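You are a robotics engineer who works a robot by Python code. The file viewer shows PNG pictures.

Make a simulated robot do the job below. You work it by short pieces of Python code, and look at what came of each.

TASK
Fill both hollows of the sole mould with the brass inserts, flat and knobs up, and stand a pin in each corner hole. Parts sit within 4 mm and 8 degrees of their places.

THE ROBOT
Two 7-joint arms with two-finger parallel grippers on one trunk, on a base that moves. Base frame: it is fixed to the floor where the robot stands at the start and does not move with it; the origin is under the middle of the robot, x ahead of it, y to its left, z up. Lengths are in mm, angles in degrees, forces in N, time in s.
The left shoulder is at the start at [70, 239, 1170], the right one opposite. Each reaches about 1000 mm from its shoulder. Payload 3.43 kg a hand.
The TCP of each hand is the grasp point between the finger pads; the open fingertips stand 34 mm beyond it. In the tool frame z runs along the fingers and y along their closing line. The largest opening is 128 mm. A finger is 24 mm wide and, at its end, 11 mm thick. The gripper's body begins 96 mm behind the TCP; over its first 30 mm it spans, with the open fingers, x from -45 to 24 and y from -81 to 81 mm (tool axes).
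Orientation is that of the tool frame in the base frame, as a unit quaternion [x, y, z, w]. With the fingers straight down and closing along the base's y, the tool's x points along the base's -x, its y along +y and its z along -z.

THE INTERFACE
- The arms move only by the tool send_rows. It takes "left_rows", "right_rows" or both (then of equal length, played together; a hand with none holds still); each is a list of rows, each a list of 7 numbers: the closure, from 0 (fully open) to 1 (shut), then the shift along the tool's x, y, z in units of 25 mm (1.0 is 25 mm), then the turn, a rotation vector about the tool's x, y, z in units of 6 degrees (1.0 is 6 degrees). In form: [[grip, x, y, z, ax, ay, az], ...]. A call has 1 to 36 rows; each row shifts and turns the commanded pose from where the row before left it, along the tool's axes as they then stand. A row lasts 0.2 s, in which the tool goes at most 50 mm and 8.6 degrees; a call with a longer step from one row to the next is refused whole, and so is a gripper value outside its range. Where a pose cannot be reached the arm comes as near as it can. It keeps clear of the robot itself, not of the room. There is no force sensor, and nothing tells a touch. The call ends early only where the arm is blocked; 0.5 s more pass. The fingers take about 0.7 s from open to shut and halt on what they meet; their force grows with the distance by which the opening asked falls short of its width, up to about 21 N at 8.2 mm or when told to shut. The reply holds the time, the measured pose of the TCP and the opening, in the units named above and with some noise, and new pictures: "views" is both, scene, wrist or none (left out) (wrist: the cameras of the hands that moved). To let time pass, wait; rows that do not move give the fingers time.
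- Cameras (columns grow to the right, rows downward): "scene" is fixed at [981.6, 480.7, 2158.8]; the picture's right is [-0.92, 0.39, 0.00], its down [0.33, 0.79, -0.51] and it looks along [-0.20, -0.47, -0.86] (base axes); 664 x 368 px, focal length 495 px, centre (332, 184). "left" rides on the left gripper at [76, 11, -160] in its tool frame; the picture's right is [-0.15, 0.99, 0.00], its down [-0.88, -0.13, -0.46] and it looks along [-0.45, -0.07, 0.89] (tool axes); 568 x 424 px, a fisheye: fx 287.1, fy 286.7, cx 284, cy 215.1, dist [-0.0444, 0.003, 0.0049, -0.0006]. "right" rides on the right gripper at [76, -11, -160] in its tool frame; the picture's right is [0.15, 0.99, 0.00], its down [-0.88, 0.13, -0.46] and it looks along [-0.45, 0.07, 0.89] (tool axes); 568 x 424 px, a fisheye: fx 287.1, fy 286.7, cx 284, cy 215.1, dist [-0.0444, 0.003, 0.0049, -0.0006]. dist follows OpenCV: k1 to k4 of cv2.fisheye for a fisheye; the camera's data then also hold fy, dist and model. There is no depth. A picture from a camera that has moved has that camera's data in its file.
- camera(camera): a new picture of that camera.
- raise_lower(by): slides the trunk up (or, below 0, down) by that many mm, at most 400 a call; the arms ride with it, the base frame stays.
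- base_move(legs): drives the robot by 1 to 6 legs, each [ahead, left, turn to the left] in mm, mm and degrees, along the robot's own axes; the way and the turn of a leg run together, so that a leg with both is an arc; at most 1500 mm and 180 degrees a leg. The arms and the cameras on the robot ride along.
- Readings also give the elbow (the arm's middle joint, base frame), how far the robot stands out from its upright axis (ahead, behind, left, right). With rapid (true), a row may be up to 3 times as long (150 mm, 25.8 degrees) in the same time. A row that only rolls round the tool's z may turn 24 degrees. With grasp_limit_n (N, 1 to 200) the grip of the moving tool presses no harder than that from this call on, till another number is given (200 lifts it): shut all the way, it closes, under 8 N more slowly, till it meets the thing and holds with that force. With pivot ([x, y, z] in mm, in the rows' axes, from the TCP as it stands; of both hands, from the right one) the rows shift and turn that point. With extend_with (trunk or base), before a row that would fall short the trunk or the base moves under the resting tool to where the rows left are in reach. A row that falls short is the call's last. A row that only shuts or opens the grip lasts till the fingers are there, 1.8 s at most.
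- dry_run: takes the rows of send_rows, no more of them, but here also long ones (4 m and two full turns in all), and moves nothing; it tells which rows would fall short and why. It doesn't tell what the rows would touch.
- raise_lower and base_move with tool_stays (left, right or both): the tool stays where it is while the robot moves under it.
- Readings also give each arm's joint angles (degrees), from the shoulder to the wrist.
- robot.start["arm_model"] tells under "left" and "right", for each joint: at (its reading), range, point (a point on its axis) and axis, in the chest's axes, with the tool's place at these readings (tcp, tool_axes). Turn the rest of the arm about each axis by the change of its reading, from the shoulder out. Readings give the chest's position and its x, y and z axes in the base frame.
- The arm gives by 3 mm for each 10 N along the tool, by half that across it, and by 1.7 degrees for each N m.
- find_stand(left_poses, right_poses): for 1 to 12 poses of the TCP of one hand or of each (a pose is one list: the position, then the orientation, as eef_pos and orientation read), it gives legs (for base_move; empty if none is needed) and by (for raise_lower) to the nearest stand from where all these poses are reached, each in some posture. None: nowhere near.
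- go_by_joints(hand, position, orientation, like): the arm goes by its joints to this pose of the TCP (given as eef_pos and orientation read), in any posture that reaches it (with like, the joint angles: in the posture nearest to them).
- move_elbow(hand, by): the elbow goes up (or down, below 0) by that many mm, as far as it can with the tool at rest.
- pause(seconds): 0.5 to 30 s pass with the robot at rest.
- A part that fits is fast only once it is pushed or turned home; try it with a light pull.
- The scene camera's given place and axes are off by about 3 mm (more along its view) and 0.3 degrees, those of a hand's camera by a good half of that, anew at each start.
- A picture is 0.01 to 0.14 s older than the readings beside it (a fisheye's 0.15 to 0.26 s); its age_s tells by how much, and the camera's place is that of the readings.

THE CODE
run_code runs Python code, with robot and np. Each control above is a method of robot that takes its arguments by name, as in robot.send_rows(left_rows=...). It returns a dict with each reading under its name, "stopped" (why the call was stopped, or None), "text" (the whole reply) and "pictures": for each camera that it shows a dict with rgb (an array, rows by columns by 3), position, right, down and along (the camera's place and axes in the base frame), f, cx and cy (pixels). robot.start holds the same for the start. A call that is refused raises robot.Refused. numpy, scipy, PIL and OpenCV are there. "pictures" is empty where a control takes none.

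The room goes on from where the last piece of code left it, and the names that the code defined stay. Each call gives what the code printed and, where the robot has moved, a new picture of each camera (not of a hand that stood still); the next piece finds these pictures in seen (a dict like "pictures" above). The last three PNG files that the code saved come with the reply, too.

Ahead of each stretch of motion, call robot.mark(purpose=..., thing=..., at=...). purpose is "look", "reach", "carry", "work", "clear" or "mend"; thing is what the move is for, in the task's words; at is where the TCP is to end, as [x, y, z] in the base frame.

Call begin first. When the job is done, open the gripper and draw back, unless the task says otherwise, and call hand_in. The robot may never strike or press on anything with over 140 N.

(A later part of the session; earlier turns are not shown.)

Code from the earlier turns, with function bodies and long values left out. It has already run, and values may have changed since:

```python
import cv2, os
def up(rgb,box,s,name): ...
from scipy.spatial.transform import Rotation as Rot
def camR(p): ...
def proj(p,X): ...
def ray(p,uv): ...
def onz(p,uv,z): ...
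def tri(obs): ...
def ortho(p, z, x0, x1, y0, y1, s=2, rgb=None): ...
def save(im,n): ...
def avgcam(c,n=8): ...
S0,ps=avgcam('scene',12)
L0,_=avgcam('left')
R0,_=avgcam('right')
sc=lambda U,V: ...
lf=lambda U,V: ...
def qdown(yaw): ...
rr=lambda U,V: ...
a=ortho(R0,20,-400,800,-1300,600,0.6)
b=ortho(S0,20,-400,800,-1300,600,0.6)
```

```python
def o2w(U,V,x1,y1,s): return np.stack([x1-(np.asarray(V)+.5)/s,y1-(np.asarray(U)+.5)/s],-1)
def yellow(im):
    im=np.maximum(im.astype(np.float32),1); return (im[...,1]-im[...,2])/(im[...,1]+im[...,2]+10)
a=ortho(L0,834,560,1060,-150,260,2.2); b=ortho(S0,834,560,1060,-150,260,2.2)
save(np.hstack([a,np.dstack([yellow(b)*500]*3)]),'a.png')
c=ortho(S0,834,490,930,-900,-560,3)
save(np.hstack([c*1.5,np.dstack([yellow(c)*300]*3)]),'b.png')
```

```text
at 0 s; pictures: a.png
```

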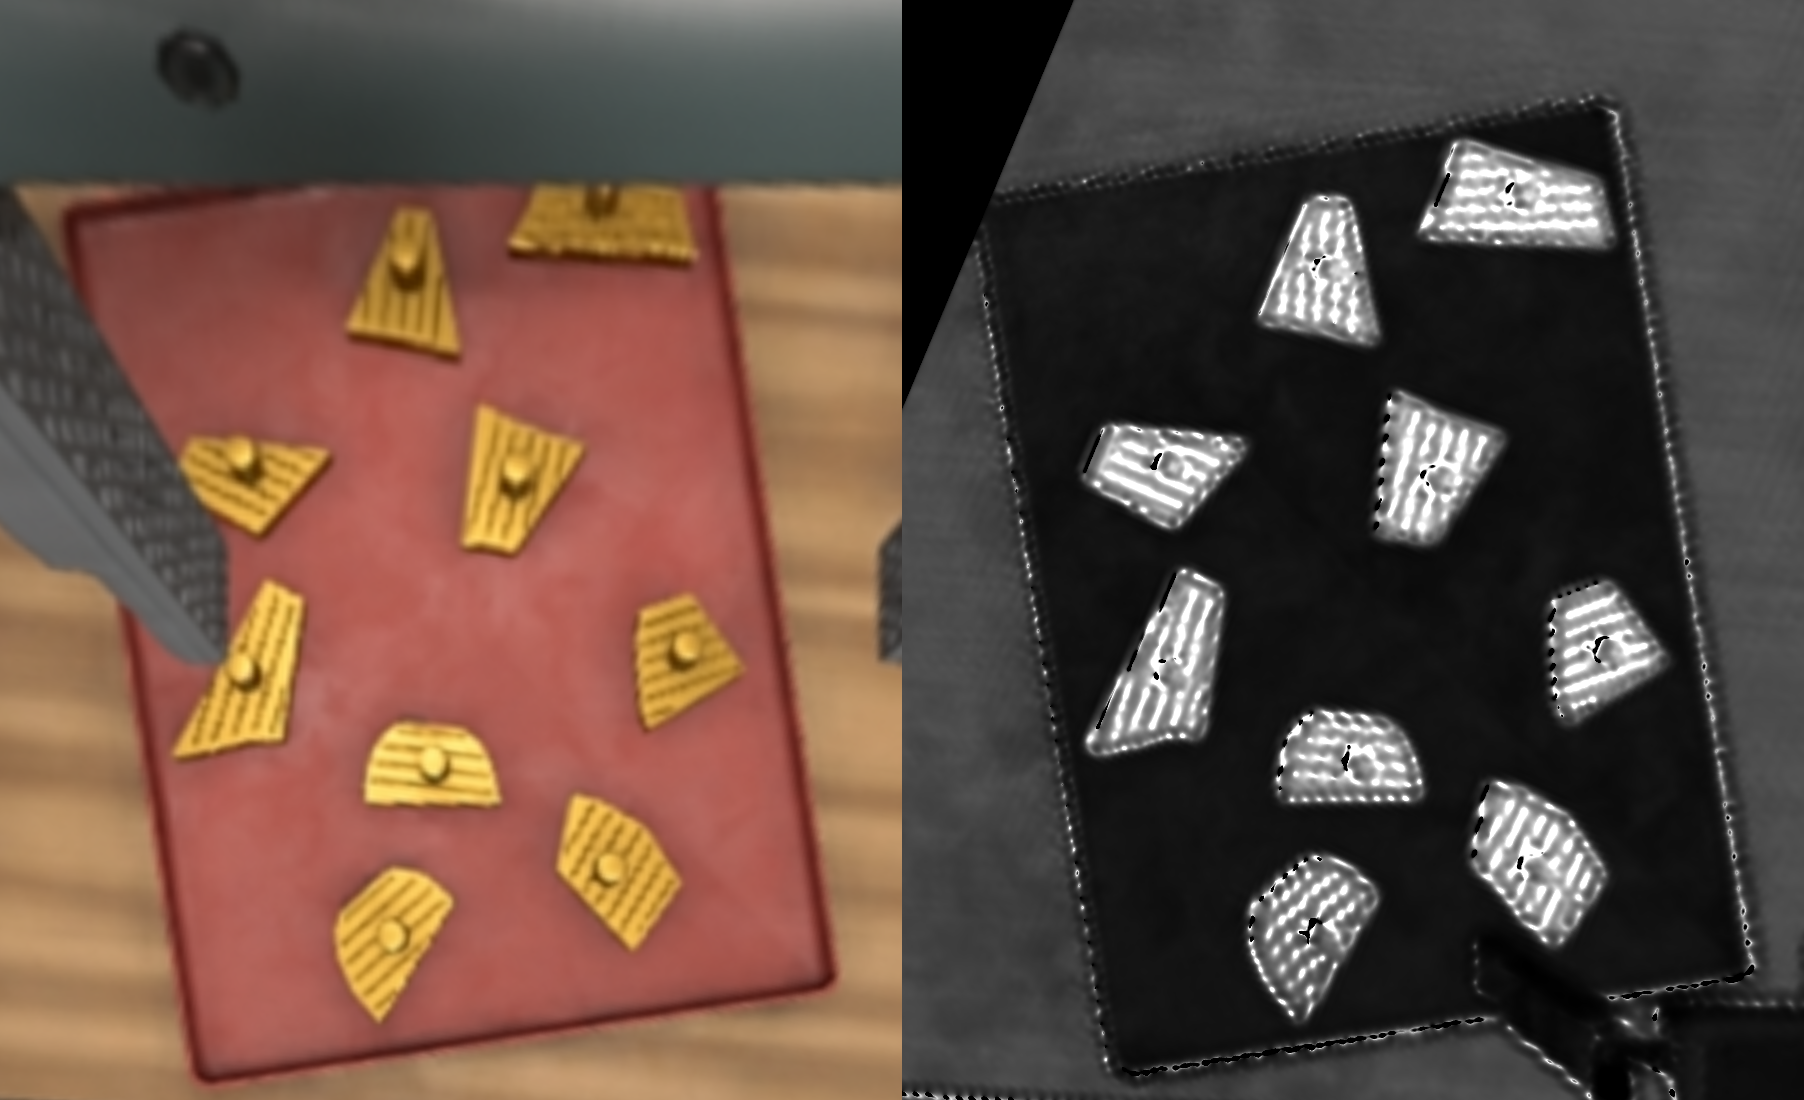

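View /workdir/runs/start0/b.png

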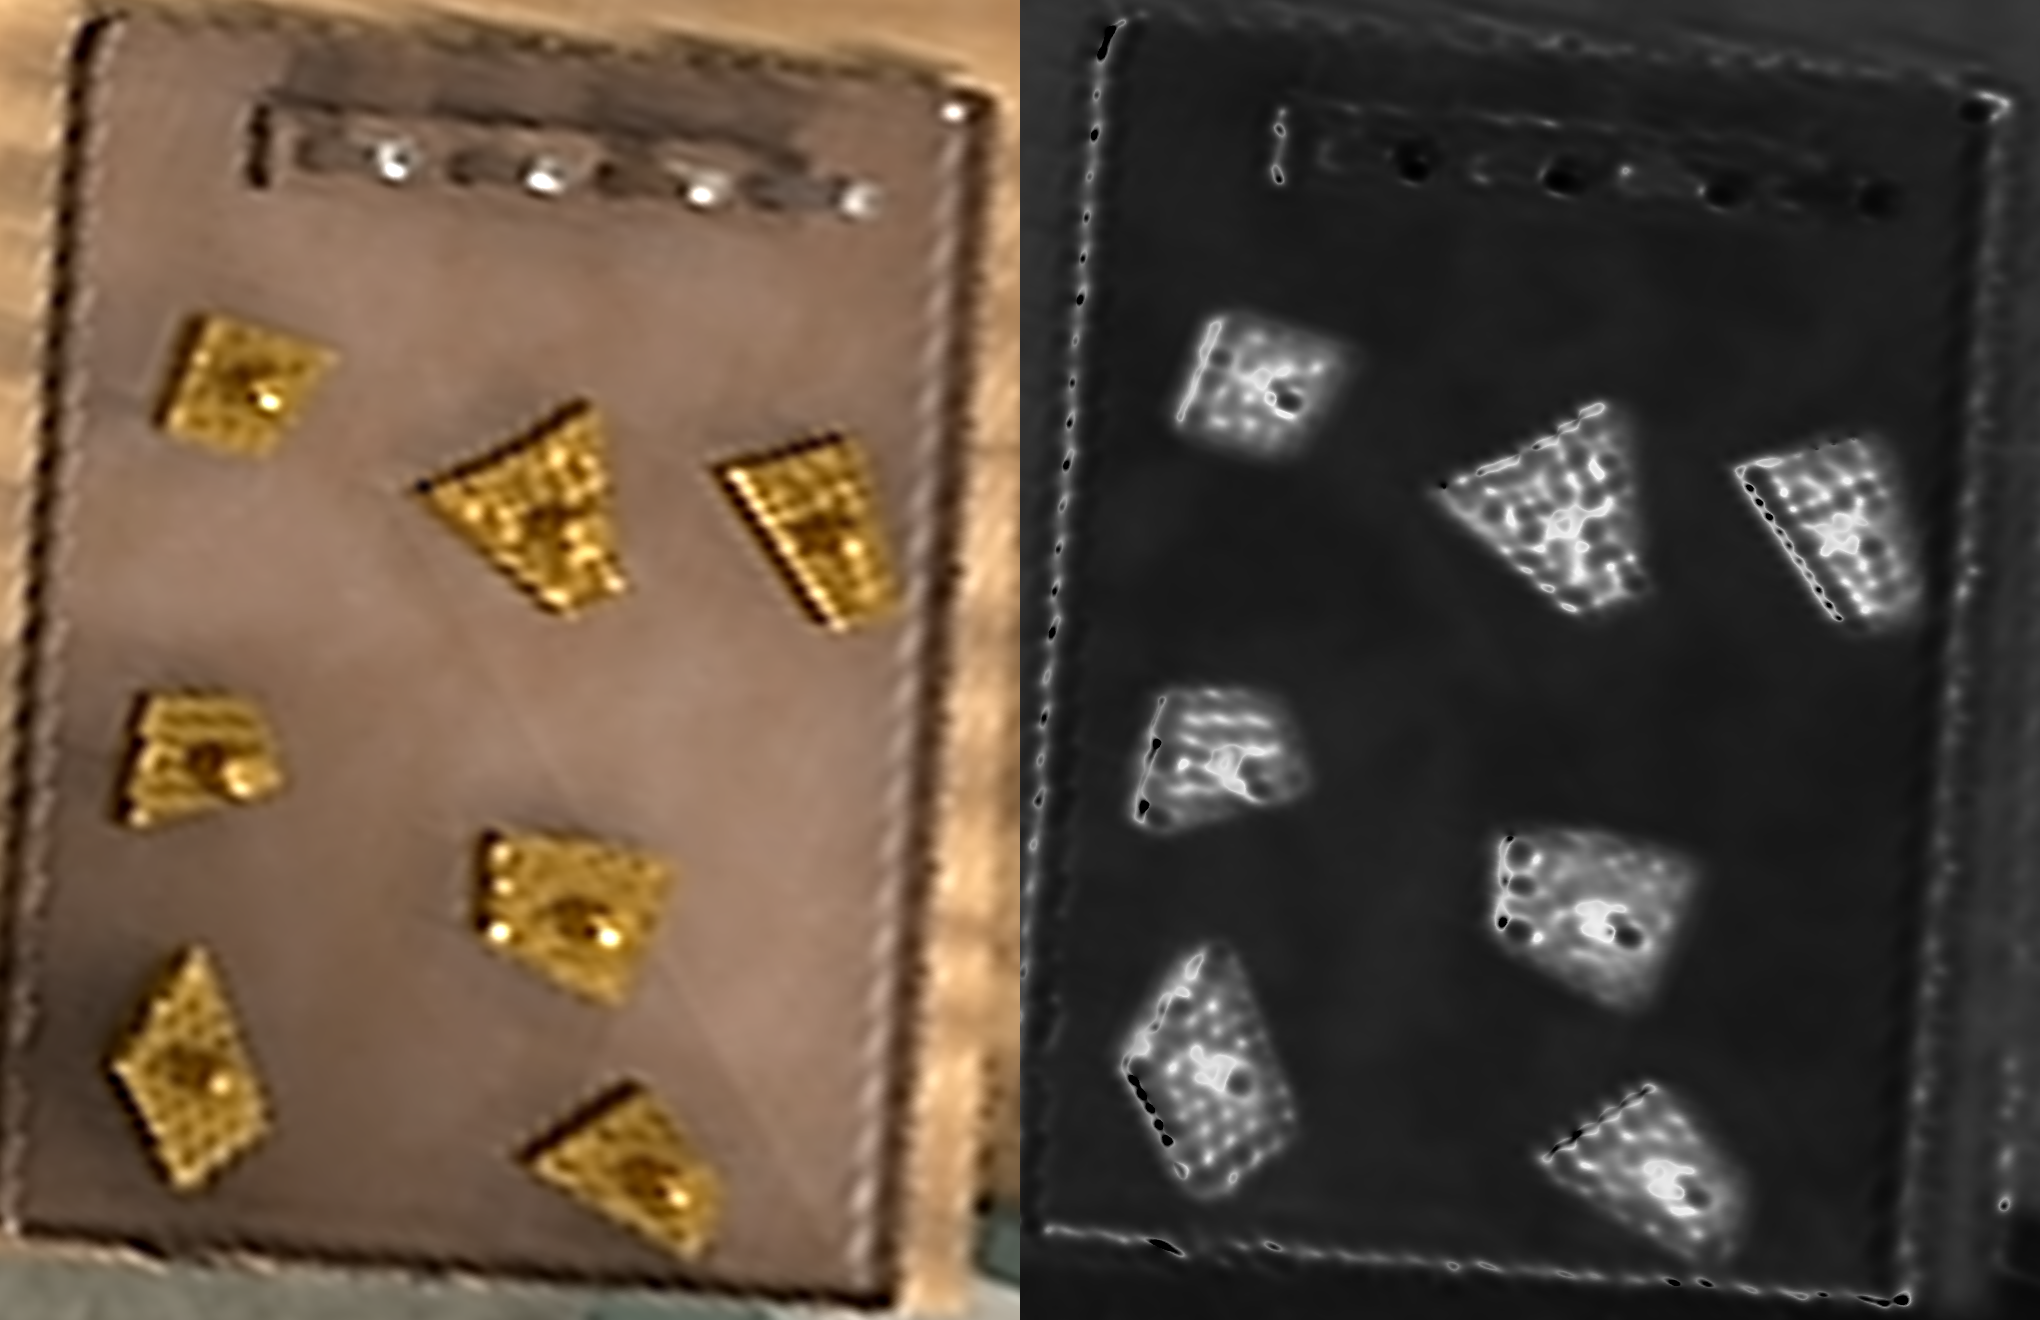

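```python
AM=robot.start['arm_model']
def fk(h,q,full=False):
    m=AM[h];R=np.eye(3);t=np.zeros(3);pts=[];axs=[]
    for i in range(7):
        a=np.array(m['axis'][i]);a=a/np.linalg.norm(a);p=np.array(m['point'][i])
        pts.append(R@p+t);axs.append(R@a)
        Ri=Rot.from_rotvec(a*np.radians(q[i]-m['at'][i])).as_matrix()
        t=t+R@(p-Ri@p);R=R@Ri
    P=R@np.array(m['tcp'])+t;RT=R@np.array(m['tool_axes']).T
    return (P,RT,np.array(pts),np.array(axs)) if full else (P,RT)
def Rz(d): return Rot.from_euler('z',d,degrees=True).as_matrix()
RD=Rot.from_quat([0,1,0,0]).as_matrix()
def ik(h,P,R,q0,it=80,center=0.0):
    rg=np.array(AM[h]['range']);q=np.array(q0,float)
    for k in range(it):
        p,r,pts,axs=fk(h,q,True)
        e=np.r_[(P-p)/300,Rot.from_matrix(R@r.T).as_rotvec()]
        if np.abs(e).max()<1e-3 and (center==0 or k>25): break
        J=np.vstack([np.cross(axs,p-pts).T/300,axs.T])
        Ji=J.T@np.linalg.inv(J@J.T+1e-3*np.eye(6))
        u=(q-rg.mean(1))/(np.diff(rg)[:,0]/2)
        dq=np.degrees(Ji@e)-center*(np.eye(7)-Ji@J)@(u**5*20)
        dq*=min(1,15/max(np.abs(dq).max(),1e-6)); q=np.clip(q+dq,rg[:,0],rg[:,1])
    return q,np.abs(e).max()*300,np.min(np.minimum(q-rg[:,0],rg[:,1]-q))
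def tochest(P,R,st):
    x,y,hd,z=st; C=Rz(hd); return C.T@(np.array(P)-np.array([x,y,z])),C.T@R
qL=np.array(robot.start['left_joint angles'])
T={'A':(972,-17),'B':(938,72),'C':(850,143),'E':(757,143),'I':(637,77),'H':(668,-20),'m1':(1062,-215),'m2':(1055,-437),'m3':(795,-208),'m4':(790,-432),'pin1':(878,-660),'pin4':(865,-815),'L':(752,-830),'P':(540,-772),'O':(575,-622)}
for st in[(205,-320,-45,1170),(205,-320,-60,1170),(205,-320,-45,1100),(205,-320,-60,1100)]:
    print(st)
    for k,v in T.items():
        P,R=tochest([*v,872],Rz(st[2])@RD,st)
        q,e,m=ik('left',P,R,qL,center=1)
        el=fk('left',q,True)[2][3]; el=Rz(st[2])@el+[st[0],st[1],st[3]]
        print(' ',k,np.round(q),round(e,1),round(m),np.round(el))
```

```text
(205, -320, -45, 1170)
  A [ 50. 103. -71.  92.  98. -70. -11.] 0.0 44 [ 691.  136. 1219.]
  B [ 55. 111. -82.  91. 102. -65. -21.] 0.0 36 [ 642.  166. 1243.]
  C [ 62. 123. -94.  99. 102. -61. -28.] 0.0 24 [ 556.  201. 1265.]
  E [ 59. 134. -99. 113.  99. -54. -25.] 0.0 13 [ 488.  207. 1303.]
  I [  41.  140. -104.  137.   83.  -32.   -5.] 0.1 7 [ 483.  165. 1396.]
  H [ 28. 131. -87. 144.  71. -33.  25.] 3.8 0 [ 580.  134. 1396.]
  m1 [ 70.  76. -74.  77.  86. -86.   0.] 0.0 29 [8.030e+02 1.000e+00 1.133e+03]
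  m2 [ 81.  53. -84.  66.  85. -87.  13.] 0.0 28 [ 849. -170. 1129.]
  m3 [ 48.  96. -64. 132.  83. -76.  38.] 0.0 12 [ 722.  111. 1193.]
  m4 [ 80.  62. -88. 121.  83. -87.  59.] 0.0 23 [ 839.  -98. 1132.]
  pin1 [ 85.  32. -91.  74.  87. -86.  42.] 0.0 29 [ 830. -326. 1135.]
  pin4 [ 83.   0. -78.  22.  76. -88.  22.] 0.2 20 [ 702. -519. 1126.]
  L [ 84.   5. -89.  52.  85. -87.  47.] 0.0 28 [ 729. -493. 1128.]
  P [ 88.   5. -97.  90.  88. -83.  85.] 0.0 28 [ 730. -495. 1150.]
  O [ 89.  23. -99. 118.  85. -82.  95.] 0.0 26 [ 809. -383. 1157.]
(205, -320, -60, 1170)
  A [ 65. 122. -95.  92. 103. -63. -33.] 0.0 25 [ 686.   92. 1252.]
  B [  72.  130. -101.   89.  103.  -65.  -44.] 0.0 17 [ 632.  125. 1241.]
  C [  72.  142. -106.   95.  103.  -62.  -52.] 0.0 5 [ 548.  152. 1259.]
  E [  55.  147. -116.  108.  114.  -41.  -57.] 0.1 0 [ 526.  124. 1355.]
  I [  36.  147. -129.  131.  106.  -11.  -48.] 0.2 0 [ 561.   61. 1437.]
  H [  32.  142. -115.  141.   66.  -17.    5.] 0.3 3 [ 605.   44. 1434.]
  m1 [ 51. 100. -71.  83.  99. -73. -17.] 0.0 42 [ 804.  -19. 1205.]
  m2 [ 69.  77. -73.  78.  86. -86.   1.] 0.0 29 [ 864. -159. 1133.]
  m3 [ 46. 121. -81. 136.  83. -55.  19.] 0.0 8 [ 712.   54. 1305.]
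  m4 [ 60.  85. -69. 130.  82. -85.  45.] 0.0 14 [ 847. -101. 1145.]
  pin1 [ 82.  55. -88.  89.  85. -86.  34.] 0.0 29 [ 870. -323. 1134.]
  pin4 [ 83.  32. -87.  59.  85. -87.  26.] 0.0 28 [ 810. -482. 1129.]
  L [ 85.  30. -91.  74.  87. -86.  44.] 0.0 29 [ 801. -497. 1136.]
  P [ 88.  24. -97. 104.  86. -83.  80.] 0.0 32 [ 775. -533. 1152.]
  O [ 86.  42. -97. 130.  82. -84.  89.] 0.0 14 [ 843. -420. 1146.]
(205, -320, -45, 1100)
  A [ 52. 105. -63.  93.  99. -80. -11.] 0.0 35 [ 679.  143. 1163.]
  B [ 57. 114. -74.  92. 102. -75. -22.] 0.0 33 [ 625.  173. 1186.]
  C [ 65. 127. -85. 100. 102. -73. -28.] 0.0 20 [ 531.  208. 1200.]
  E [ 67. 139. -89. 114. 100. -71. -26.] 0.0 8 [ 445.  218. 1214.]
  I [ 37. 147. -96. 138. 102. -35. -21.] 12.8 0 [ 460.  136. 1371.]
  H [ 60. 138. -83. 144.  92. -64.   8.] 11.2 0 [ 460.  204. 1252.]
  m1 [ 82.  77. -78.  77.  87. -94.   1.] 0.0 21 [ 803.    2. 1088.]
  m2 [ 90.  53. -89.  67.  89. -91.  13.] 0.0 24 [ 851. -167. 1101.]
  m3 [ 53.  98. -56. 133.  92. -85.  36.] 0.0 11 [ 713.  119. 1135.]
  m4 [ 92.  63. -91. 122.  91. -90.  59.] 0.0 22 [ 840.  -98. 1107.]
  pin1 [ 92.  32. -93.  75.  93. -89.  43.] 0.0 26 [ 832. -325. 1115.]
  pin4 [ 89.   2. -81.  25.  81. -93.  23.] 0.1 22 [ 711. -514. 1097.]
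  L [ 91.   6. -91.  53.  91. -90.  47.] 0.0 25 [ 733. -492. 1107.]
  P [ 96.   5. -96.  91.  96. -84.  85.] 0.0 28 [ 729. -494. 1139.]
  O [ 98.  24. -98. 119.  94. -82.  94.] 0.0 25 [ 807. -380. 1152.]
(205, -320, -60, 1100)
  A [ 66. 125. -85.  93. 103. -74. -33.] 0.0 22 [ 667.  102. 1192.]
  B [ 71. 133. -91.  90. 103. -76. -44.] 0.0 14 [ 614.  131. 1183.]
  C [ 75. 145. -95.  95. 101. -76. -52.] 0.1 2 [ 521.  159. 1184.]
  E [  47.  147. -110.  109.  124.  -44.  -65.] 26.3 0 [ 542.   97. 1325.]
  I [  31.  147. -122.  132.  129.  -20.  -71.] 46.7 0 [ 573.   40. 1385.]
  H [  20.  147. -109.  142.  114.  -12.  -41.] 22.4 0 [ 607.  -13. 1416.]
  m1 [ 53. 102. -62.  84.  98. -82. -17.] 0.0 33 [ 796.  -10. 1148.]
  m2 [ 81.  77. -78.  79.  87. -94.   1.] 0.0 21 [ 865. -158. 1088.]
  m3 [ 57. 125. -74. 137.  94. -69.  14.] 0.0 7 [ 675.   84. 1228.]
  m4 [ 71.  86. -69. 131.  91. -93.  45.] 0.0 13 [ 847.  -99. 1090.]
  pin1 [ 92.  56. -92.  90.  91. -90.  34.] 0.0 25 [ 872. -322. 1108.]
  pin4 [ 91.  33. -91.  60.  91. -90.  27.] 0.0 25 [ 813. -481. 1105.]
  L [ 92.  30. -94.  75.  93. -88.  44.] 0.0 27 [ 803. -496. 1115.]
  P [ 96.  24. -97. 105.  94. -84.  80.] 0.0 31 [ 775. -531. 1140.]
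  O [ 97.  42. -97. 131.  92. -85.  88.] 0.0 13 [ 843. -418. 1138.]
at 0 s; pictures: none, as the robot has not moved
```

```python
for nm,uv in[('post base',(152.5,75)),('bench far corner',(151.5,76.5)),('bench near corner',(312.5,37.5)),('front post base',(305,37))]: print(nm,onz(S0,np.array(uv),828).round())
for nm,uv in[('post top',(128,14.5)),('shelf top corner',(133,15)),('shelf low corner',(136,22)),('shelf low edge',(225,0))]:
    print(nm,[onz(S0,np.array(uv,float),z).round().tolist() for z in(1000,1050,1100,1150)])
print('side table',[onz(S0,np.array(uv,float),270).round().tolist() for uv in[(406,135),(520,118),(367,16)]])
print('wall',onz(S0,np.array([345,54.]),0).round())
import time
t=time.time()
res=[]
for hd in(-40,-45,-50,-55):
  for y in(-300,-335):
    for z in(1200,1250,1300):
        st=(205,y,hd,z); out={}
        for k in('C','E','I','H','m1','m3','pin4','L','O'):
            v=T[k]
            P,R=tochest([*v,872 if k!='pin4' else 890],Rz(st[2])@RD,st)
            q,e,m=ik('left',P,R,qL,it=40,center=1)
            out[k]=(round(m-e),round(q[3]))
        print(st,{k:v[0] for k,v in out.items()})
print(time.time()-t)
```

```text
post base [1094. -926.  828.]
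bench far corner [1099. -921.  828.]
bench near corner [ 491. -881.  828.]
front post base [ 516. -895.  828.]
post top [[1097.0, -1054.0, 1000.0], [1092.0, -988.0, 1050.0], [1087.0, -922.0, 1100.0], [1082.0, -855.0, 1150.0]]
shelf top corner [[1082.0, -1045.0, 1000.0], [1077.0, -979.0, 1050.0], [1073.0, -913.0, 1100.0], [1069.0, -847.0, 1150.0]]
shelf low corner [[1079.0, -1006.0, 1000.0], [1075.0, -942.0, 1050.0], [1071.0, -878.0, 1100.0], [1067.0, -814.0, 1150.0]]
shelf low edge [[769.0, -997.0, 1000.0], [778.0, -934.0, 1050.0], [787.0, -870.0, 1100.0], [796.0, -806.0, 1150.0]]
side table [[118.0, -675.0, 270.0], [-437.0, -552.0, 270.0], [-58.0, -1493.0, 270.0]]
wall [   57. -1522.     0.]
(205, -300, -40, 1200) {'C': 32, 'E': 23, 'I': 5, 'H': -7, 'm1': 31, 'm3': 15, 'pin4': -20, 'L': 12, 'O': 33}
(205, -300, -40, 1250) {'C': 36, 'E': 28, 'I': 8, 'H': 2, 'm1': 35, 'm3': 18, 'pin4': -23, 'L': 7, 'O': 33}
(205, -300, -40, 1300) {'C': 41, 'E': 34, 'I': 12, 'H': 7, 'm1': 39, 'm3': 22, 'pin4': -32, 'L': 1, 'O': 33}
(205, -335, -40, 1200) {'C': 31, 'E': 22, 'I': 9, 'H': 2, 'm1': 31, 'm3': 15, 'pin4': 10, 'L': 22, 'O': 28}
(205, -335, -40, 1250) {'C': 35, 'E': 27, 'I': 12, 'H': 5, 'm1': 35, 'm3': 17, 'pin4': 3, 'L': 20, 'O': 31}
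(205, -335, -40, 1300) {'C': 40, 'E': 34, 'I': 16, 'H': 9, 'm1': 39, 'm3': 21, 'pin4': -3, 'L': 18, 'O': 32}
(205, -300, -45, 1200) {'C': 26, 'E': 17, 'I': 6, 'H': -9, 'm1': 32, 'm3': 13, 'pin4': 2, 'L': 23, 'O': 31}
(205, -300, -45, 1250) {'C': 31, 'E': 24, 'I': 9, 'H': 2, 'm1': 36, 'm3': 16, 'pin4': -4, 'L': 21, 'O': 33}
(205, -300, -45, 1300) {'C': 37, 'E': 32, 'I': 13, 'H': 6, 'm1': 41, 'm3': 19, 'pin4': -9, 'L': 18, 'O': 33}
(205, -335, -45, 1200) {'C': 25, 'E': 16, 'I': 10, 'H': 2, 'm1': 32, 'm3': 13, 'pin4': 27, 'L': 30, 'O': 24}
(205, -335, -45, 1250) {'C': 30, 'E': 23, 'I': 13, 'H': 5, 'm1': 37, 'm3': 15, 'pin4': 25, 'L': 29, 'O': 27}
(205, -335, -45, 1300) {'C': 36, 'E': 30, 'I': 17, 'H': 9, 'm1': 42, 'm3': 19, 'pin4': 11, 'L': 27, 'O': 30}
(205, -300, -50, 1200) {'C': 20, 'E': 12, 'I': 7, 'H': -5, 'm1': 34, 'm3': 11, 'pin4': 25, 'L': 29, 'O': 27}
(205, -300, -50, 1250) {'C': 26, 'E': 20, 'I': 10, 'H': 3, 'm1': 40, 'm3': 14, 'pin4': 16, 'L': 31, 'O': 29}
(205, -300, -50, 1300) {'C': 32, 'E': 29, 'I': 14, 'H': 7, 'm1': 45, 'm3': 17, 'pin4': 6, 'L': 29, 'O': 32}
(205, -335, -50, 1200) {'C': 19, 'E': 10, 'I': 10, 'H': 3, 'm1': 36, 'm3': 11, 'pin4': 28, 'L': 30, 'O': 20}
(205, -335, -50, 1250) {'C': 24, 'E': 17, 'I': 15, 'H': 6, 'm1': 41, 'm3': 14, 'pin4': 30, 'L': 32, 'O': 23}
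(205, -335, -50, 1300) {'C': 29, 'E': 25, 'I': 18, 'H': 10, 'm1': 47, 'm3': 18, 'pin4': 33, 'L': 34, 'O': 26}
(205, -300, -55, 1200) {'C': 14, 'E': 7, 'I': 8, 'H': 0, 'm1': 39, 'm3': 10, 'pin4': 28, 'L': 30, 'O': 23}
(205, -300, -55, 1250) {'C': 19, 'E': 14, 'I': 12, 'H': 4, 'm1': 45, 'm3': 12, 'pin4': 30, 'L': 32, 'O': 25}
(205, -300, -55, 1300) {'C': 25, 'E': 20, 'I': 12, 'H': 8, 'm1': 50, 'm3': 16, 'pin4': 29, 'L': 34, 'O': 28}
(205, -335, -55, 1200) {'C': 13, 'E': 5, 'I': 10, 'H': 4, 'm1': 41, 'm3': 10, 'pin4': 29, 'L': 31, 'O': 17}
(205, -335, -55, 1250) {'C': 17, 'E': 11, 'I': 13, 'H': 7, 'm1': 48, 'm3': 13, 'pin4': 31, 'L': 32, 'O': 19}
(205, -335, -55, 1300) {'C': 22, 'E': 17, 'I': 9, 'H': 11, 'm1': 53, 'm3': 17, 'pin4': 34, 'L': 34, 'O': 23}
2.985175609588623
at 0 s; pictures: none, as the robot has not moved
```

```python
def W(pts,x1,y1,s): pts=np.array(pts,float); return o2w(pts[:,0],pts[:,1],x1,y1,s)
red={'A':[(553,144),(694,181),(708,244),(517,238),(537,195)],
'B':[(395,209),(430,209),(461,357),(346,328)],
'C':[(191,437),(331,453),(259,536),(172,483)],
'D':[(481,403),(584,446),(514,554),(462,545)],
'E':[(268,580),(305,598),(284,741),(245,742),(173,758)],
'F':[(641,607),(692,594),(745,671),(648,729),(634,665)],
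'G':[(364,803),(366,765),(380,738),(399,722),(460,724),(481,742),(494,769),(501,803)],
'H':[(573,794),(610,803),(648,826),(682,882),(634,951),(557,863)],
'I':[(379,1022),(350,985),(335,945),(338,920),(350,908),(388,868),(420,870),(453,900)]}
brown={'J':[(208,312),(342,350),(268,458),(165,430)],'K':[(420,492),(595,400),(605,510),(635,588),(565,618)],'L':[(722,468),(852,435),(905,605),(835,635)],
'M':[(150,693),(255,692),(293,785),(125,828)],'N':[(492,833),(580,832),(680,860),(622,1008),(488,938)],'O':[(200,942),(275,1128),(185,1195),(115,1070)],'P':[(530,1165),(640,1085),(722,1190),(700,1265)]}
PC={k:W(v,1060,260,2.2) for k,v in red.items()}; PC.update({k:W(v,930,-560,3) for k,v in brown.items()})
def area(P): return 0.5*(P[:,0]*np.roll(P[:,1],-1)-P[:,1]*np.roll(P[:,0],-1)).sum()
def cen(P):
    Q=np.roll(P,-1,0);c=P[:,0]*Q[:,1]-P[:,1]*Q[:,0];return ((P+Q)*c[:,None]).sum(0)/(6*area(P))
for k in PC:
    if area(PC[k])<0: PC[k]=PC[k][::-1]
print({k:round(area(v)) for k,v in PC.items()},sum(area(v) for v in PC.values()))
m=ortho(S0,848,770,1090,-460,-180,2).mean(2)
n,lab,st,_=cv2.connectedComponentsWithStats(cv2.morphologyEx((cv2.GaussianBlur(m,(0,0),2)<82).astype(np.uint8),cv2.MORPH_OPEN,np.ones((5,5))))
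HO=[]
for i in np.argsort(-st[:,4]):
    if 50000<st[i,4]<90000 and i>0:
        c=max(cv2.findContours((lab==i).astype(np.uint8),cv2.RETR_EXTERNAL,cv2.CHAIN_APPROX_NONE)[0],key=len)[:,0]
        HO.append(W(c,1090,-180,2)); print(abs(area(HO[-1])))
HO.sort(key=lambda P:-P[:,1].mean())
from scipy.signal import fftconvolve
from scipy import ndimage as ndi
def R2(d): d=np.radians(d);return np.array([[np.cos(d),-np.sin(d)],[np.sin(d),np.cos(d)]])
def rast(P,x0,y0,nx,ny,s=1):
    im=np.zeros((nx,ny),np.uint8); cv2.fillPoly(im,[np.round(((P-[x0,y0])*s)[:,::-1]*16).astype(np.int32)],1,shift=4); return im
# show pieces turned so that grooves run across
gro={'A':2,'B':88,'C':30,'D':100,'E':104,'F':-20,'G':2,'H':125,'I':-45,'M':5}
im=np.full((900,1700,3),255,np.uint8)
def px(P,o,s=3): return np.round(np.c_[o[0]-P[:,1]*s,o[1]-P[:,0]*s]).astype(np.int32)
for Hh in HO: cv2.polylines(im,[px(Hh-[930,-320],(380,430))],True,(0,0,0),1)
for i,(k,P) in enumerate(PC.items()):
    Q=(P-cen(P))@R2(gro.get(k,0)).T;o=(860+(i%4)*240,110+(i//4)*220)
    cv2.polylines(im,[px(Q,o)],True,(200,0,0) if k in gro else (0,0,200),2);cv2.putText(im,k,o,0,0.8,(0,0,0),2)
save(im,'a.png')
```

```text
{'A': 2707, 'B': 2096, 'C': 1837, 'D': 2241, 'E': 2403, 'F': 1871, 'G': 1908, 'H': 2282, 'I': 2101, 'J': 1702, 'K': 2624, 'L': 2163, 'M': 1745, 'N': 2572, 'O': 2297, 'P': 1837} 34384.69146005517
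17083.0
16990.25
at 0 s; pictures: a.png
```

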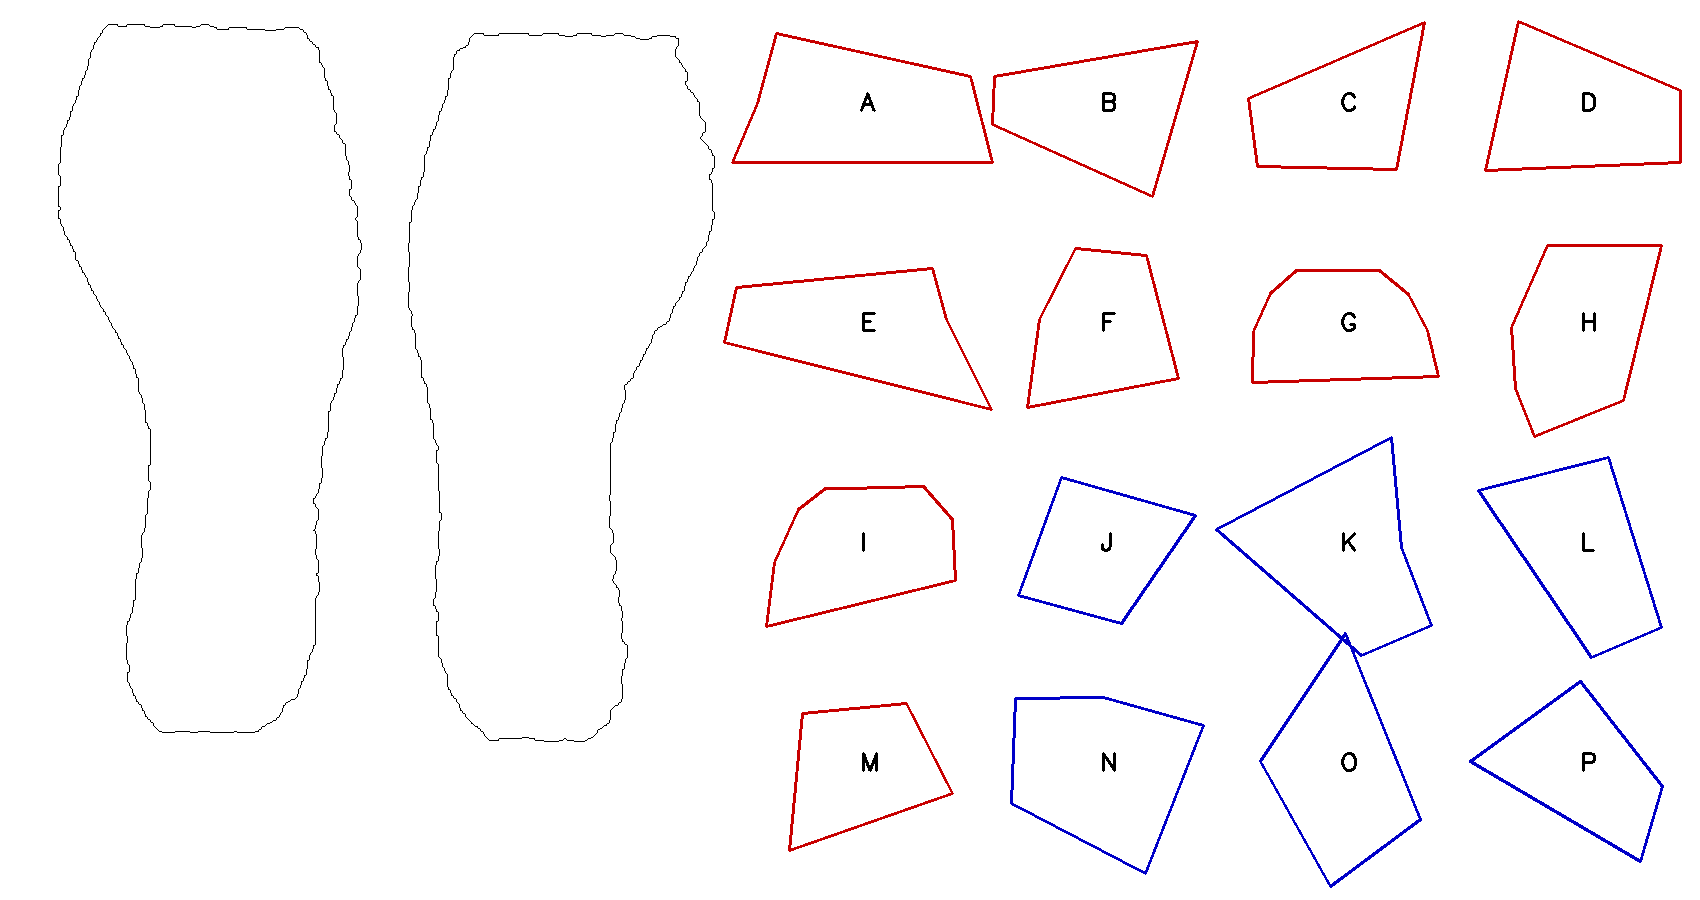

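```python
import time
MANG=-1.3
def mkmasks(PC,gro,tol=6,step=3):
    M={}
    for k,P in PC.items():
        P0_=P-cen(P)
        angs=[gro[k]+MANG+o+d for o in(0,180) for d in range(-tol,tol+1,step)] if k in gro else list(range(0,360,4))
        L=[]
        for a in angs:
            m=rast(P0_@R2(a).T,-55,-55,111*4,111*4,4).reshape(111,4,111,4).mean((1,3))>0.6
            inner=ndi.binary_erosion(m); ring=ndi.binary_dilation(m,iterations=3)&~ndi.binary_dilation(m,iterations=1)
            L.append((a,m,(ring*0.5-inner*1.0).astype(np.float32)))
        M[k]=L
    return M
def solve(Hh,M,beam=12):
    x0,y0=np.floor(Hh.min(0))-60; nx,ny=(np.ceil(Hh.max(0))+60-[x0,y0]).astype(int)
    free0=rast(Hh,x0,y0,nx,ny)>0
    states=[(0,free0,[])];done=[]
    for depth in range(9):
        new=[]
        for sc_,free,pl in states:
            op=cv2.morphologyEx(free.astype(np.uint8),cv2.MORPH_OPEN,cv2.getStructuringElement(cv2.MORPH_ELLIPSE,(15,15)))
            if op.sum()<700: done.append((sc_,free,pl));continue
            ii=np.argwhere(op); i0=ii[:,0].min()
            a0,a1=max(i0-55,0),min(i0+45+56,nx); occ=(~free[a0:a1]).astype(np.float32)
            cands=[]
            for k,L in M.items():
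                if k in[p[0] for p in pl]: continue
                best=[]
                for a,m,ker in L:
                    r=cv2.matchTemplate(occ,ker,cv2.TM_CCORR); _,v,_,loc=cv2.minMaxLoc(r); best.append((v,a,loc,m))
                best.sort(key=lambda b:-b[0]); ch=[]
                for b in best:
                    if all(abs((b[1]-c[1]+180)%360-180)>15 for c in ch): ch.append(b)
                    if len(ch)==2:break
                cands+=[(b[0],k)+b[1:] for b in ch]
            cands.sort(key=lambda b:-b[0])
            for v,k,a,loc,m in cands[:6]:
                f=free.copy();i,j=a0+loc[1],loc[0]; ov=(m&~f[i:i+111,j:j+111]).sum(); f[i:i+111,j:j+111]&=~m
                op2=cv2.morphologyEx(f.astype(np.uint8),cv2.MORPH_OPEN,cv2.getStructuringElement(cv2.MORPH_ELLIPSE,(9,9)))>0
                pl2=pl+[(k,a,x0+i+55,y0+j+55,ov)]
                new.append((sum(p[4] for p in pl2)+(f&~op2).sum(),f,pl2))
        new.sort(key=lambda s:s[0]); states=[];seen_=set()
        for s in new:
            key=frozenset((p[0],int(p[1]%360//20),int(p[2]//15)) for p in s[2])
            if key not in seen_: seen_.add(key);states.append(s)
            if len(states)>=beam:break
    done+=states
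    return sorted([(sum(p[4] for p in s[2])+s[1].sum(),s[2]) for s in done],key=lambda s:s[0])
t=time.time();M=mkmasks(PC,gro); SOL=[solve(h,M,8) for h in HO];print(time.time()-t)
im=np.full((760,1800,3),255,np.uint8)
for hi in range(2):
    for si,(s,pl) in enumerate(SOL[hi][:3]):
        print(hi,s,[(p[0],round(p[1]%360),p[2],p[3]) for p in pl]); c=HO[hi].mean(0);o=(150+300*(hi*3+si),380)
        cv2.polylines(im,[px(HO[hi]-c,o,2.8)],True,(0,0,0),1)
        for k,a,x,y,_ in pl:
            Q=(PC[k]-cen(PC[k]))@R2(a).T+[x,y]-c; cv2.polylines(im,[px(Q,o,2.8)],True,(200,0,0),1);cv2.putText(im,k,tuple(px(Q,o,2.8).mean(0).astype(int).tolist()),0,0.8,(0,0,0),2)
save(im,'a.png')
```

```text
387.3398311138153
0 1651 [('I', 131, np.float64(850.0), np.float64(-267.0)), ('B', 270, np.float64(884.0), np.float64(-264.0)), ('D', 282, np.float64(921.0), np.float64(-275.0)), ('E', 283, np.float64(957.0), np.float64(-264.0)), ('P', 16, np.float64(984.0), np.float64(-284.0)), ('J', 0, np.float64(1001.0), np.float64(-243.0)), ('L', 356, np.float64(1037.0), np.float64(-286.0)), ('F', 336, np.float64(1041.0), np.float64(-238.0))]
0 1732 [('I', 131, np.float64(850.0), np.float64(-267.0)), ('B', 270, np.float64(884.0), np.float64(-264.0)), ('D', 282, np.float64(921.0), np.float64(-275.0)), ('E', 283, np.float64(957.0), np.float64(-264.0)), ('P', 16, np.float64(984.0), np.float64(-284.0)), ('J', 0, np.float64(1001.0), np.float64(-243.0)), ('L', 356, np.float64(1037.0), np.float64(-286.0)), ('M', 358, np.float64(1040.0), np.float64(-239.0))]
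0 1765 [('I', 131, np.float64(850.0), np.float64(-267.0)), ('B', 270, np.float64(884.0), np.float64(-264.0)), ('D', 282, np.float64(921.0), np.float64(-275.0)), ('E', 283, np.float64(957.0), np.float64(-264.0)), ('P', 16, np.float64(984.0), np.float64(-284.0)), ('J', 0, np.float64(1001.0), np.float64(-243.0)), ('O', 224, np.float64(1028.0), np.float64(-283.0)), ('F', 333, np.float64(1041.0), np.float64(-237.0))]
1 2377 [('G', 184, np.float64(846.0), np.float64(-372.0)), ('L', 260, np.float64(881.0), np.float64(-371.0)), ('M', 10, np.float64(913.0), np.float64(-359.0)), ('J', 116, np.float64(954.0), np.float64(-352.0)), ('P', 308, np.float64(960.0), np.float64(-389.0)), ('N', 88, np.float64(1004.0), np.float64(-354.0)), ('F', 333, np.float64(1019.0), np.float64(-408.0)), ('C', 23, np.float64(987.0), np.float64(-404.0)), ('I', 128, np.float64(1046.0), np.float64(-374.0))]
1 2391 [('G', 184, np.float64(846.0), np.float64(-372.0)), ('L', 260, np.float64(881.0), np.float64(-371.0)), ('M', 10, np.float64(913.0), np.float64(-359.0)), ('J', 116, np.float64(954.0), np.float64(-352.0)), ('P', 308, np.float64(960.0), np.float64(-389.0)), ('N', 88, np.float64(1004.0), np.float64(-354.0)), ('F', 333, np.float64(1019.0), np.float64(-408.0)), ('C', 23, np.float64(987.0), np.float64(-404.0)), ('B', 81, np.float64(1046.0), np.float64(-374.0))]
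1 2409 [('G', 184, np.float64(846.0), np.float64(-372.0)), ('L', 260, np.float64(881.0), np.float64(-371.0)), ('M', 10, np.float64(913.0), np.float64(-359.0)), ('J', 116, np.float64(954.0), np.float64(-352.0)), ('P', 308, np.float64(960.0), np.float64(-389.0)), ('N', 88, np.float64(1004.0), np.float64(-354.0)), ('F', 333, np.float64(1019.0), np.float64(-408.0)), ('C', 23, np.float64(987.0), np.float64(-404.0)), ('D', 279, np.float64(1045.0), np.float64(-373.0))]
at 0 s; pictures: a.png
```

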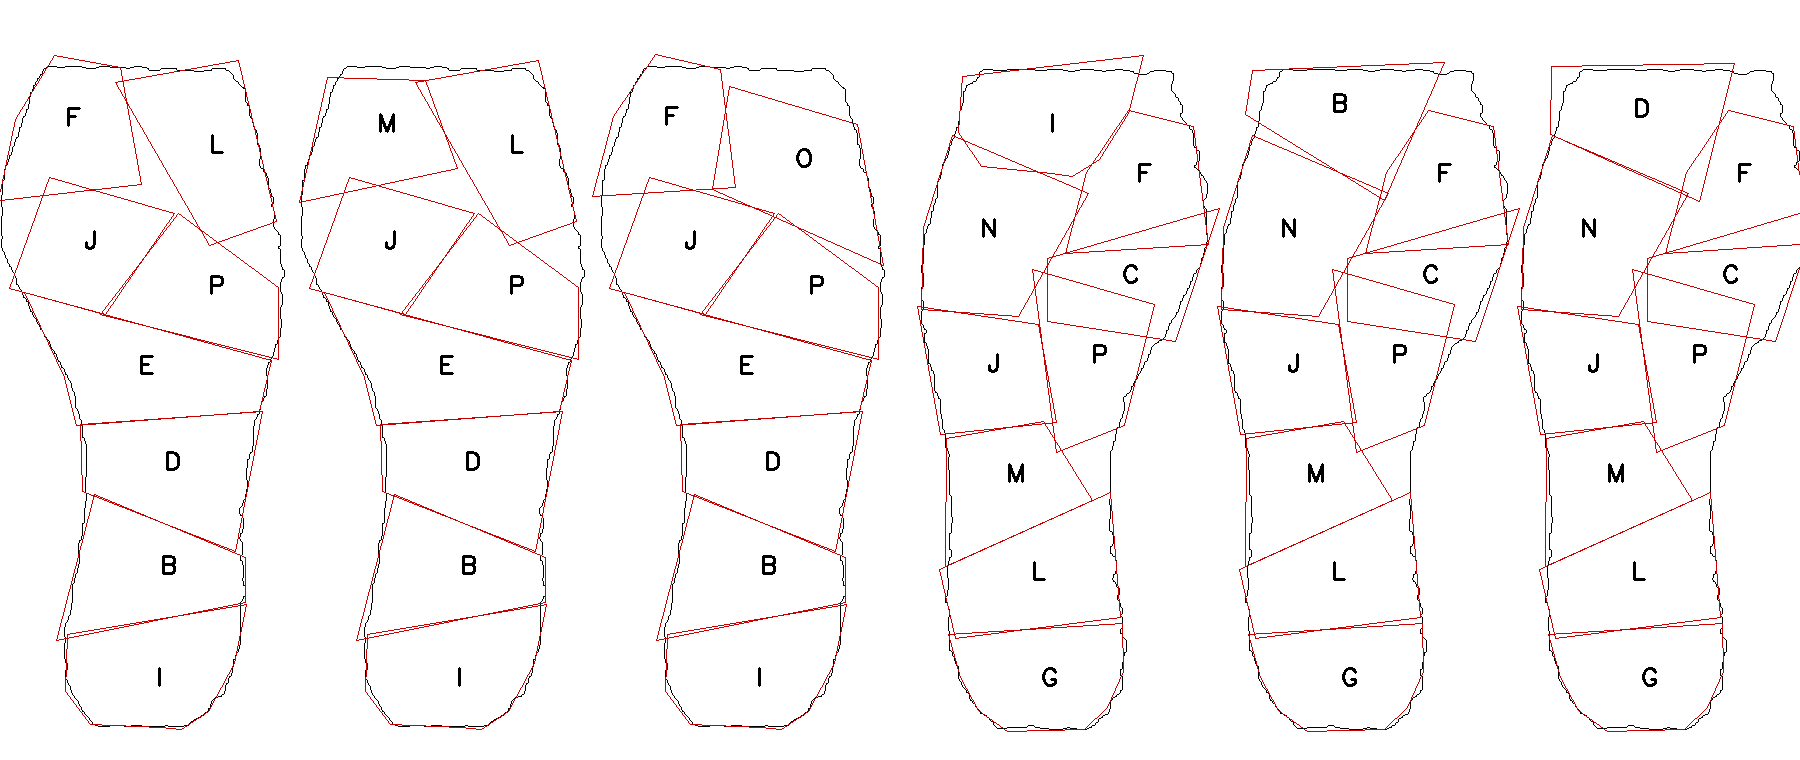

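```python
ST={'r':robot.start}
def show(r):
    ST['r']=r
    print({k:r[k] for k in('stopped','time_s','left_eef_pos','left_orientation','left_gripper_width','left_joint angles','left_elbow','robot x, y, heading','chest position') if k in r})
robot.mark(purpose='reach',thing='brass insert (heel) on the red tray',at=[690,25,1120])
r=robot.raise_lower(by=110,tool_stays='left');show(r)
r=robot.base_move(legs=[[169,-112,-25]],tool_stays='left');show(r);print(r['text'])
```

```text
{'stopped': None, 'time_s': 2.4, 'left_eef_pos': [689.6, 24.7, 1119.8], 'left_orientation': [0.0, 1.0, 0.001, 0.0], 'left_gripper_width': 128.0, 'left_joint angles': [85.4, 10.6, -68.2, 73.2, 79.0, -108.6, 59.9], 'left_elbow': [499.1, 288.3, 1258.9], 'robot x, y, heading': [-3.3, 0.3, -0.0], 'chest position': [3.9, -2.1, 1278.4]}
{'stopped': None, 'time_s': 7.2, 'left_eef_pos': [686.6, 21.5, 1119.4], 'left_orientation': [0.004, 1.0, 0.0, -0.002], 'left_gripper_width': 128.0, 'left_joint angles': [70.5, 71.8, -52.1, 130.2, 97.9, -108.5, 82.7], 'left_elbow': [613.4, 336.5, 1246.2], 'robot x, y, heading': [134.9, -143.2, -25.3], 'chest position': [138.8, -145.7, 1280.2]}
time_s: 7.2
left_eef_pos: [686.6, 21.5, 1119.4]
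left_orientation: [0.004, 1.0, 0.0, -0.002]
left_gripper_width: 128.0
left_joint angles: [70.5, 71.8, -52.1, 130.2, 97.9, -108.5, 82.7]
left_elbow: [613.4, 336.5, 1246.2]
right_eef_pos: [310.4, -721.1, 1185.9]
right_orientation: [0.22, 0.976, 0.001, -0.001]
right_gripper_width: 128.0
right_joint angles: [-4.6, 114.2, 12.3, 125.6, -66.1, 81.6, -142.6]
right_elbow: [-27.3, -762.7, 1462.8]
trunk travel left (down, up): [-760.0, 180.0]
robot x, y, heading: [134.9, -143.2, -25.3]
stands out: [481.0, 299.0, 719.0, 715.0]
chest position: [138.8, -145.7, 1280.2]
chest axes: [[0.9032, -0.4293, -0.0025], [0.4293, 0.9032, 0.0001], [0.0023, -0.0011, 1.0]]
at 7 s; pictures: scene, right
```

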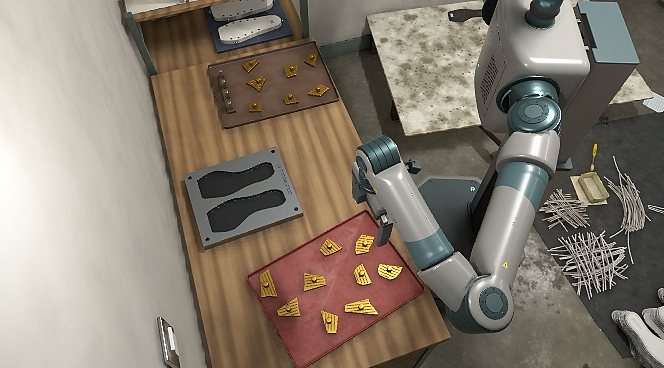

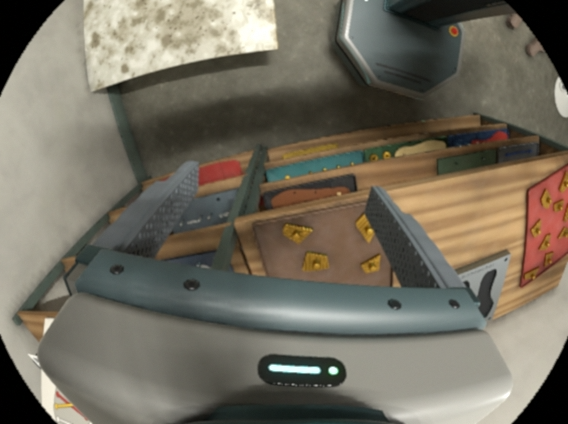

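```python
R1,_=avgcam('right'); 
def leg(cur,goal):
    th=goal[2]-cur[2]; d=R2(-cur[2]-th/2)@(np.array(goal[:2])-cur[:2]); k=np.radians(th/2)/np.sin(np.radians(th/2)) if abs(th)>1e-3 else 1
    return [float(d[0]*k),float(d[1]*k),float(th)]
lg=leg(np.array(r['robot x, y, heading']),(205,-332,-50));print(lg)
r=robot.base_move(legs=[lg],tool_stays='left');show(r);print(r['text'])
save(np.hstack([ortho(R1,832,470,930,-1000,-560,2)*1.4,ortho(S0,832,470,930,-1000,-560,2)*1.4]),'a.png')
```

```text
[172.15807081271254, -107.49452622405592, -24.7]
{'stopped': None, 'time_s': 13.5, 'left_eef_pos': [688.5, 22.0, 1119.8], 'left_orientation': [0.004, 1.0, -0.001, 0.001], 'left_gripper_width': 128.0, 'left_joint angles': [97.9, 146.9, -74.5, 134.4, 99.3, -108.6, 37.8], 'left_elbow': [418.4, 191.0, 1243.7], 'robot x, y, heading': [208.2, -336.3, -50.2], 'chest position': [207.5, -334.1, 1281.2]}
time_s: 13.5
left_eef_pos: [688.5, 22.0, 1119.8]
left_orientation: [0.004, 1.0, -0.001, 0.001]
left_gripper_width: 128.0
left_joint angles: [97.9, 146.9, -74.5, 134.4, 99.3, -108.6, 37.8]
left_elbow: [418.4, 191.0, 1243.7]
right_eef_pos: [124.1, -930.5, 1184.9]
right_orientation: [0.423, 0.906, 0.002, -0.001]
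right_gripper_width: 128.0
right_joint angles: [-5.2, 114.3, 12.4, 125.5, -66.3, 81.3, -142.6]
right_elbow: [-199.3, -830.5, 1460.5]
trunk travel left (down, up): [-762.0, 178.0]
robot x, y, heading: [208.2, -336.3, -50.2]
stands out: [457.0, 349.0, 659.0, 714.0]
chest position: [207.5, -334.1, 1281.2]
chest axes: [[0.6422, -0.7665, -0.0002], [0.7665, 0.6422, -0.0002], [0.0002, -0.0001, 1.0]]
at 13 s; pictures: scene, right, a.png
```

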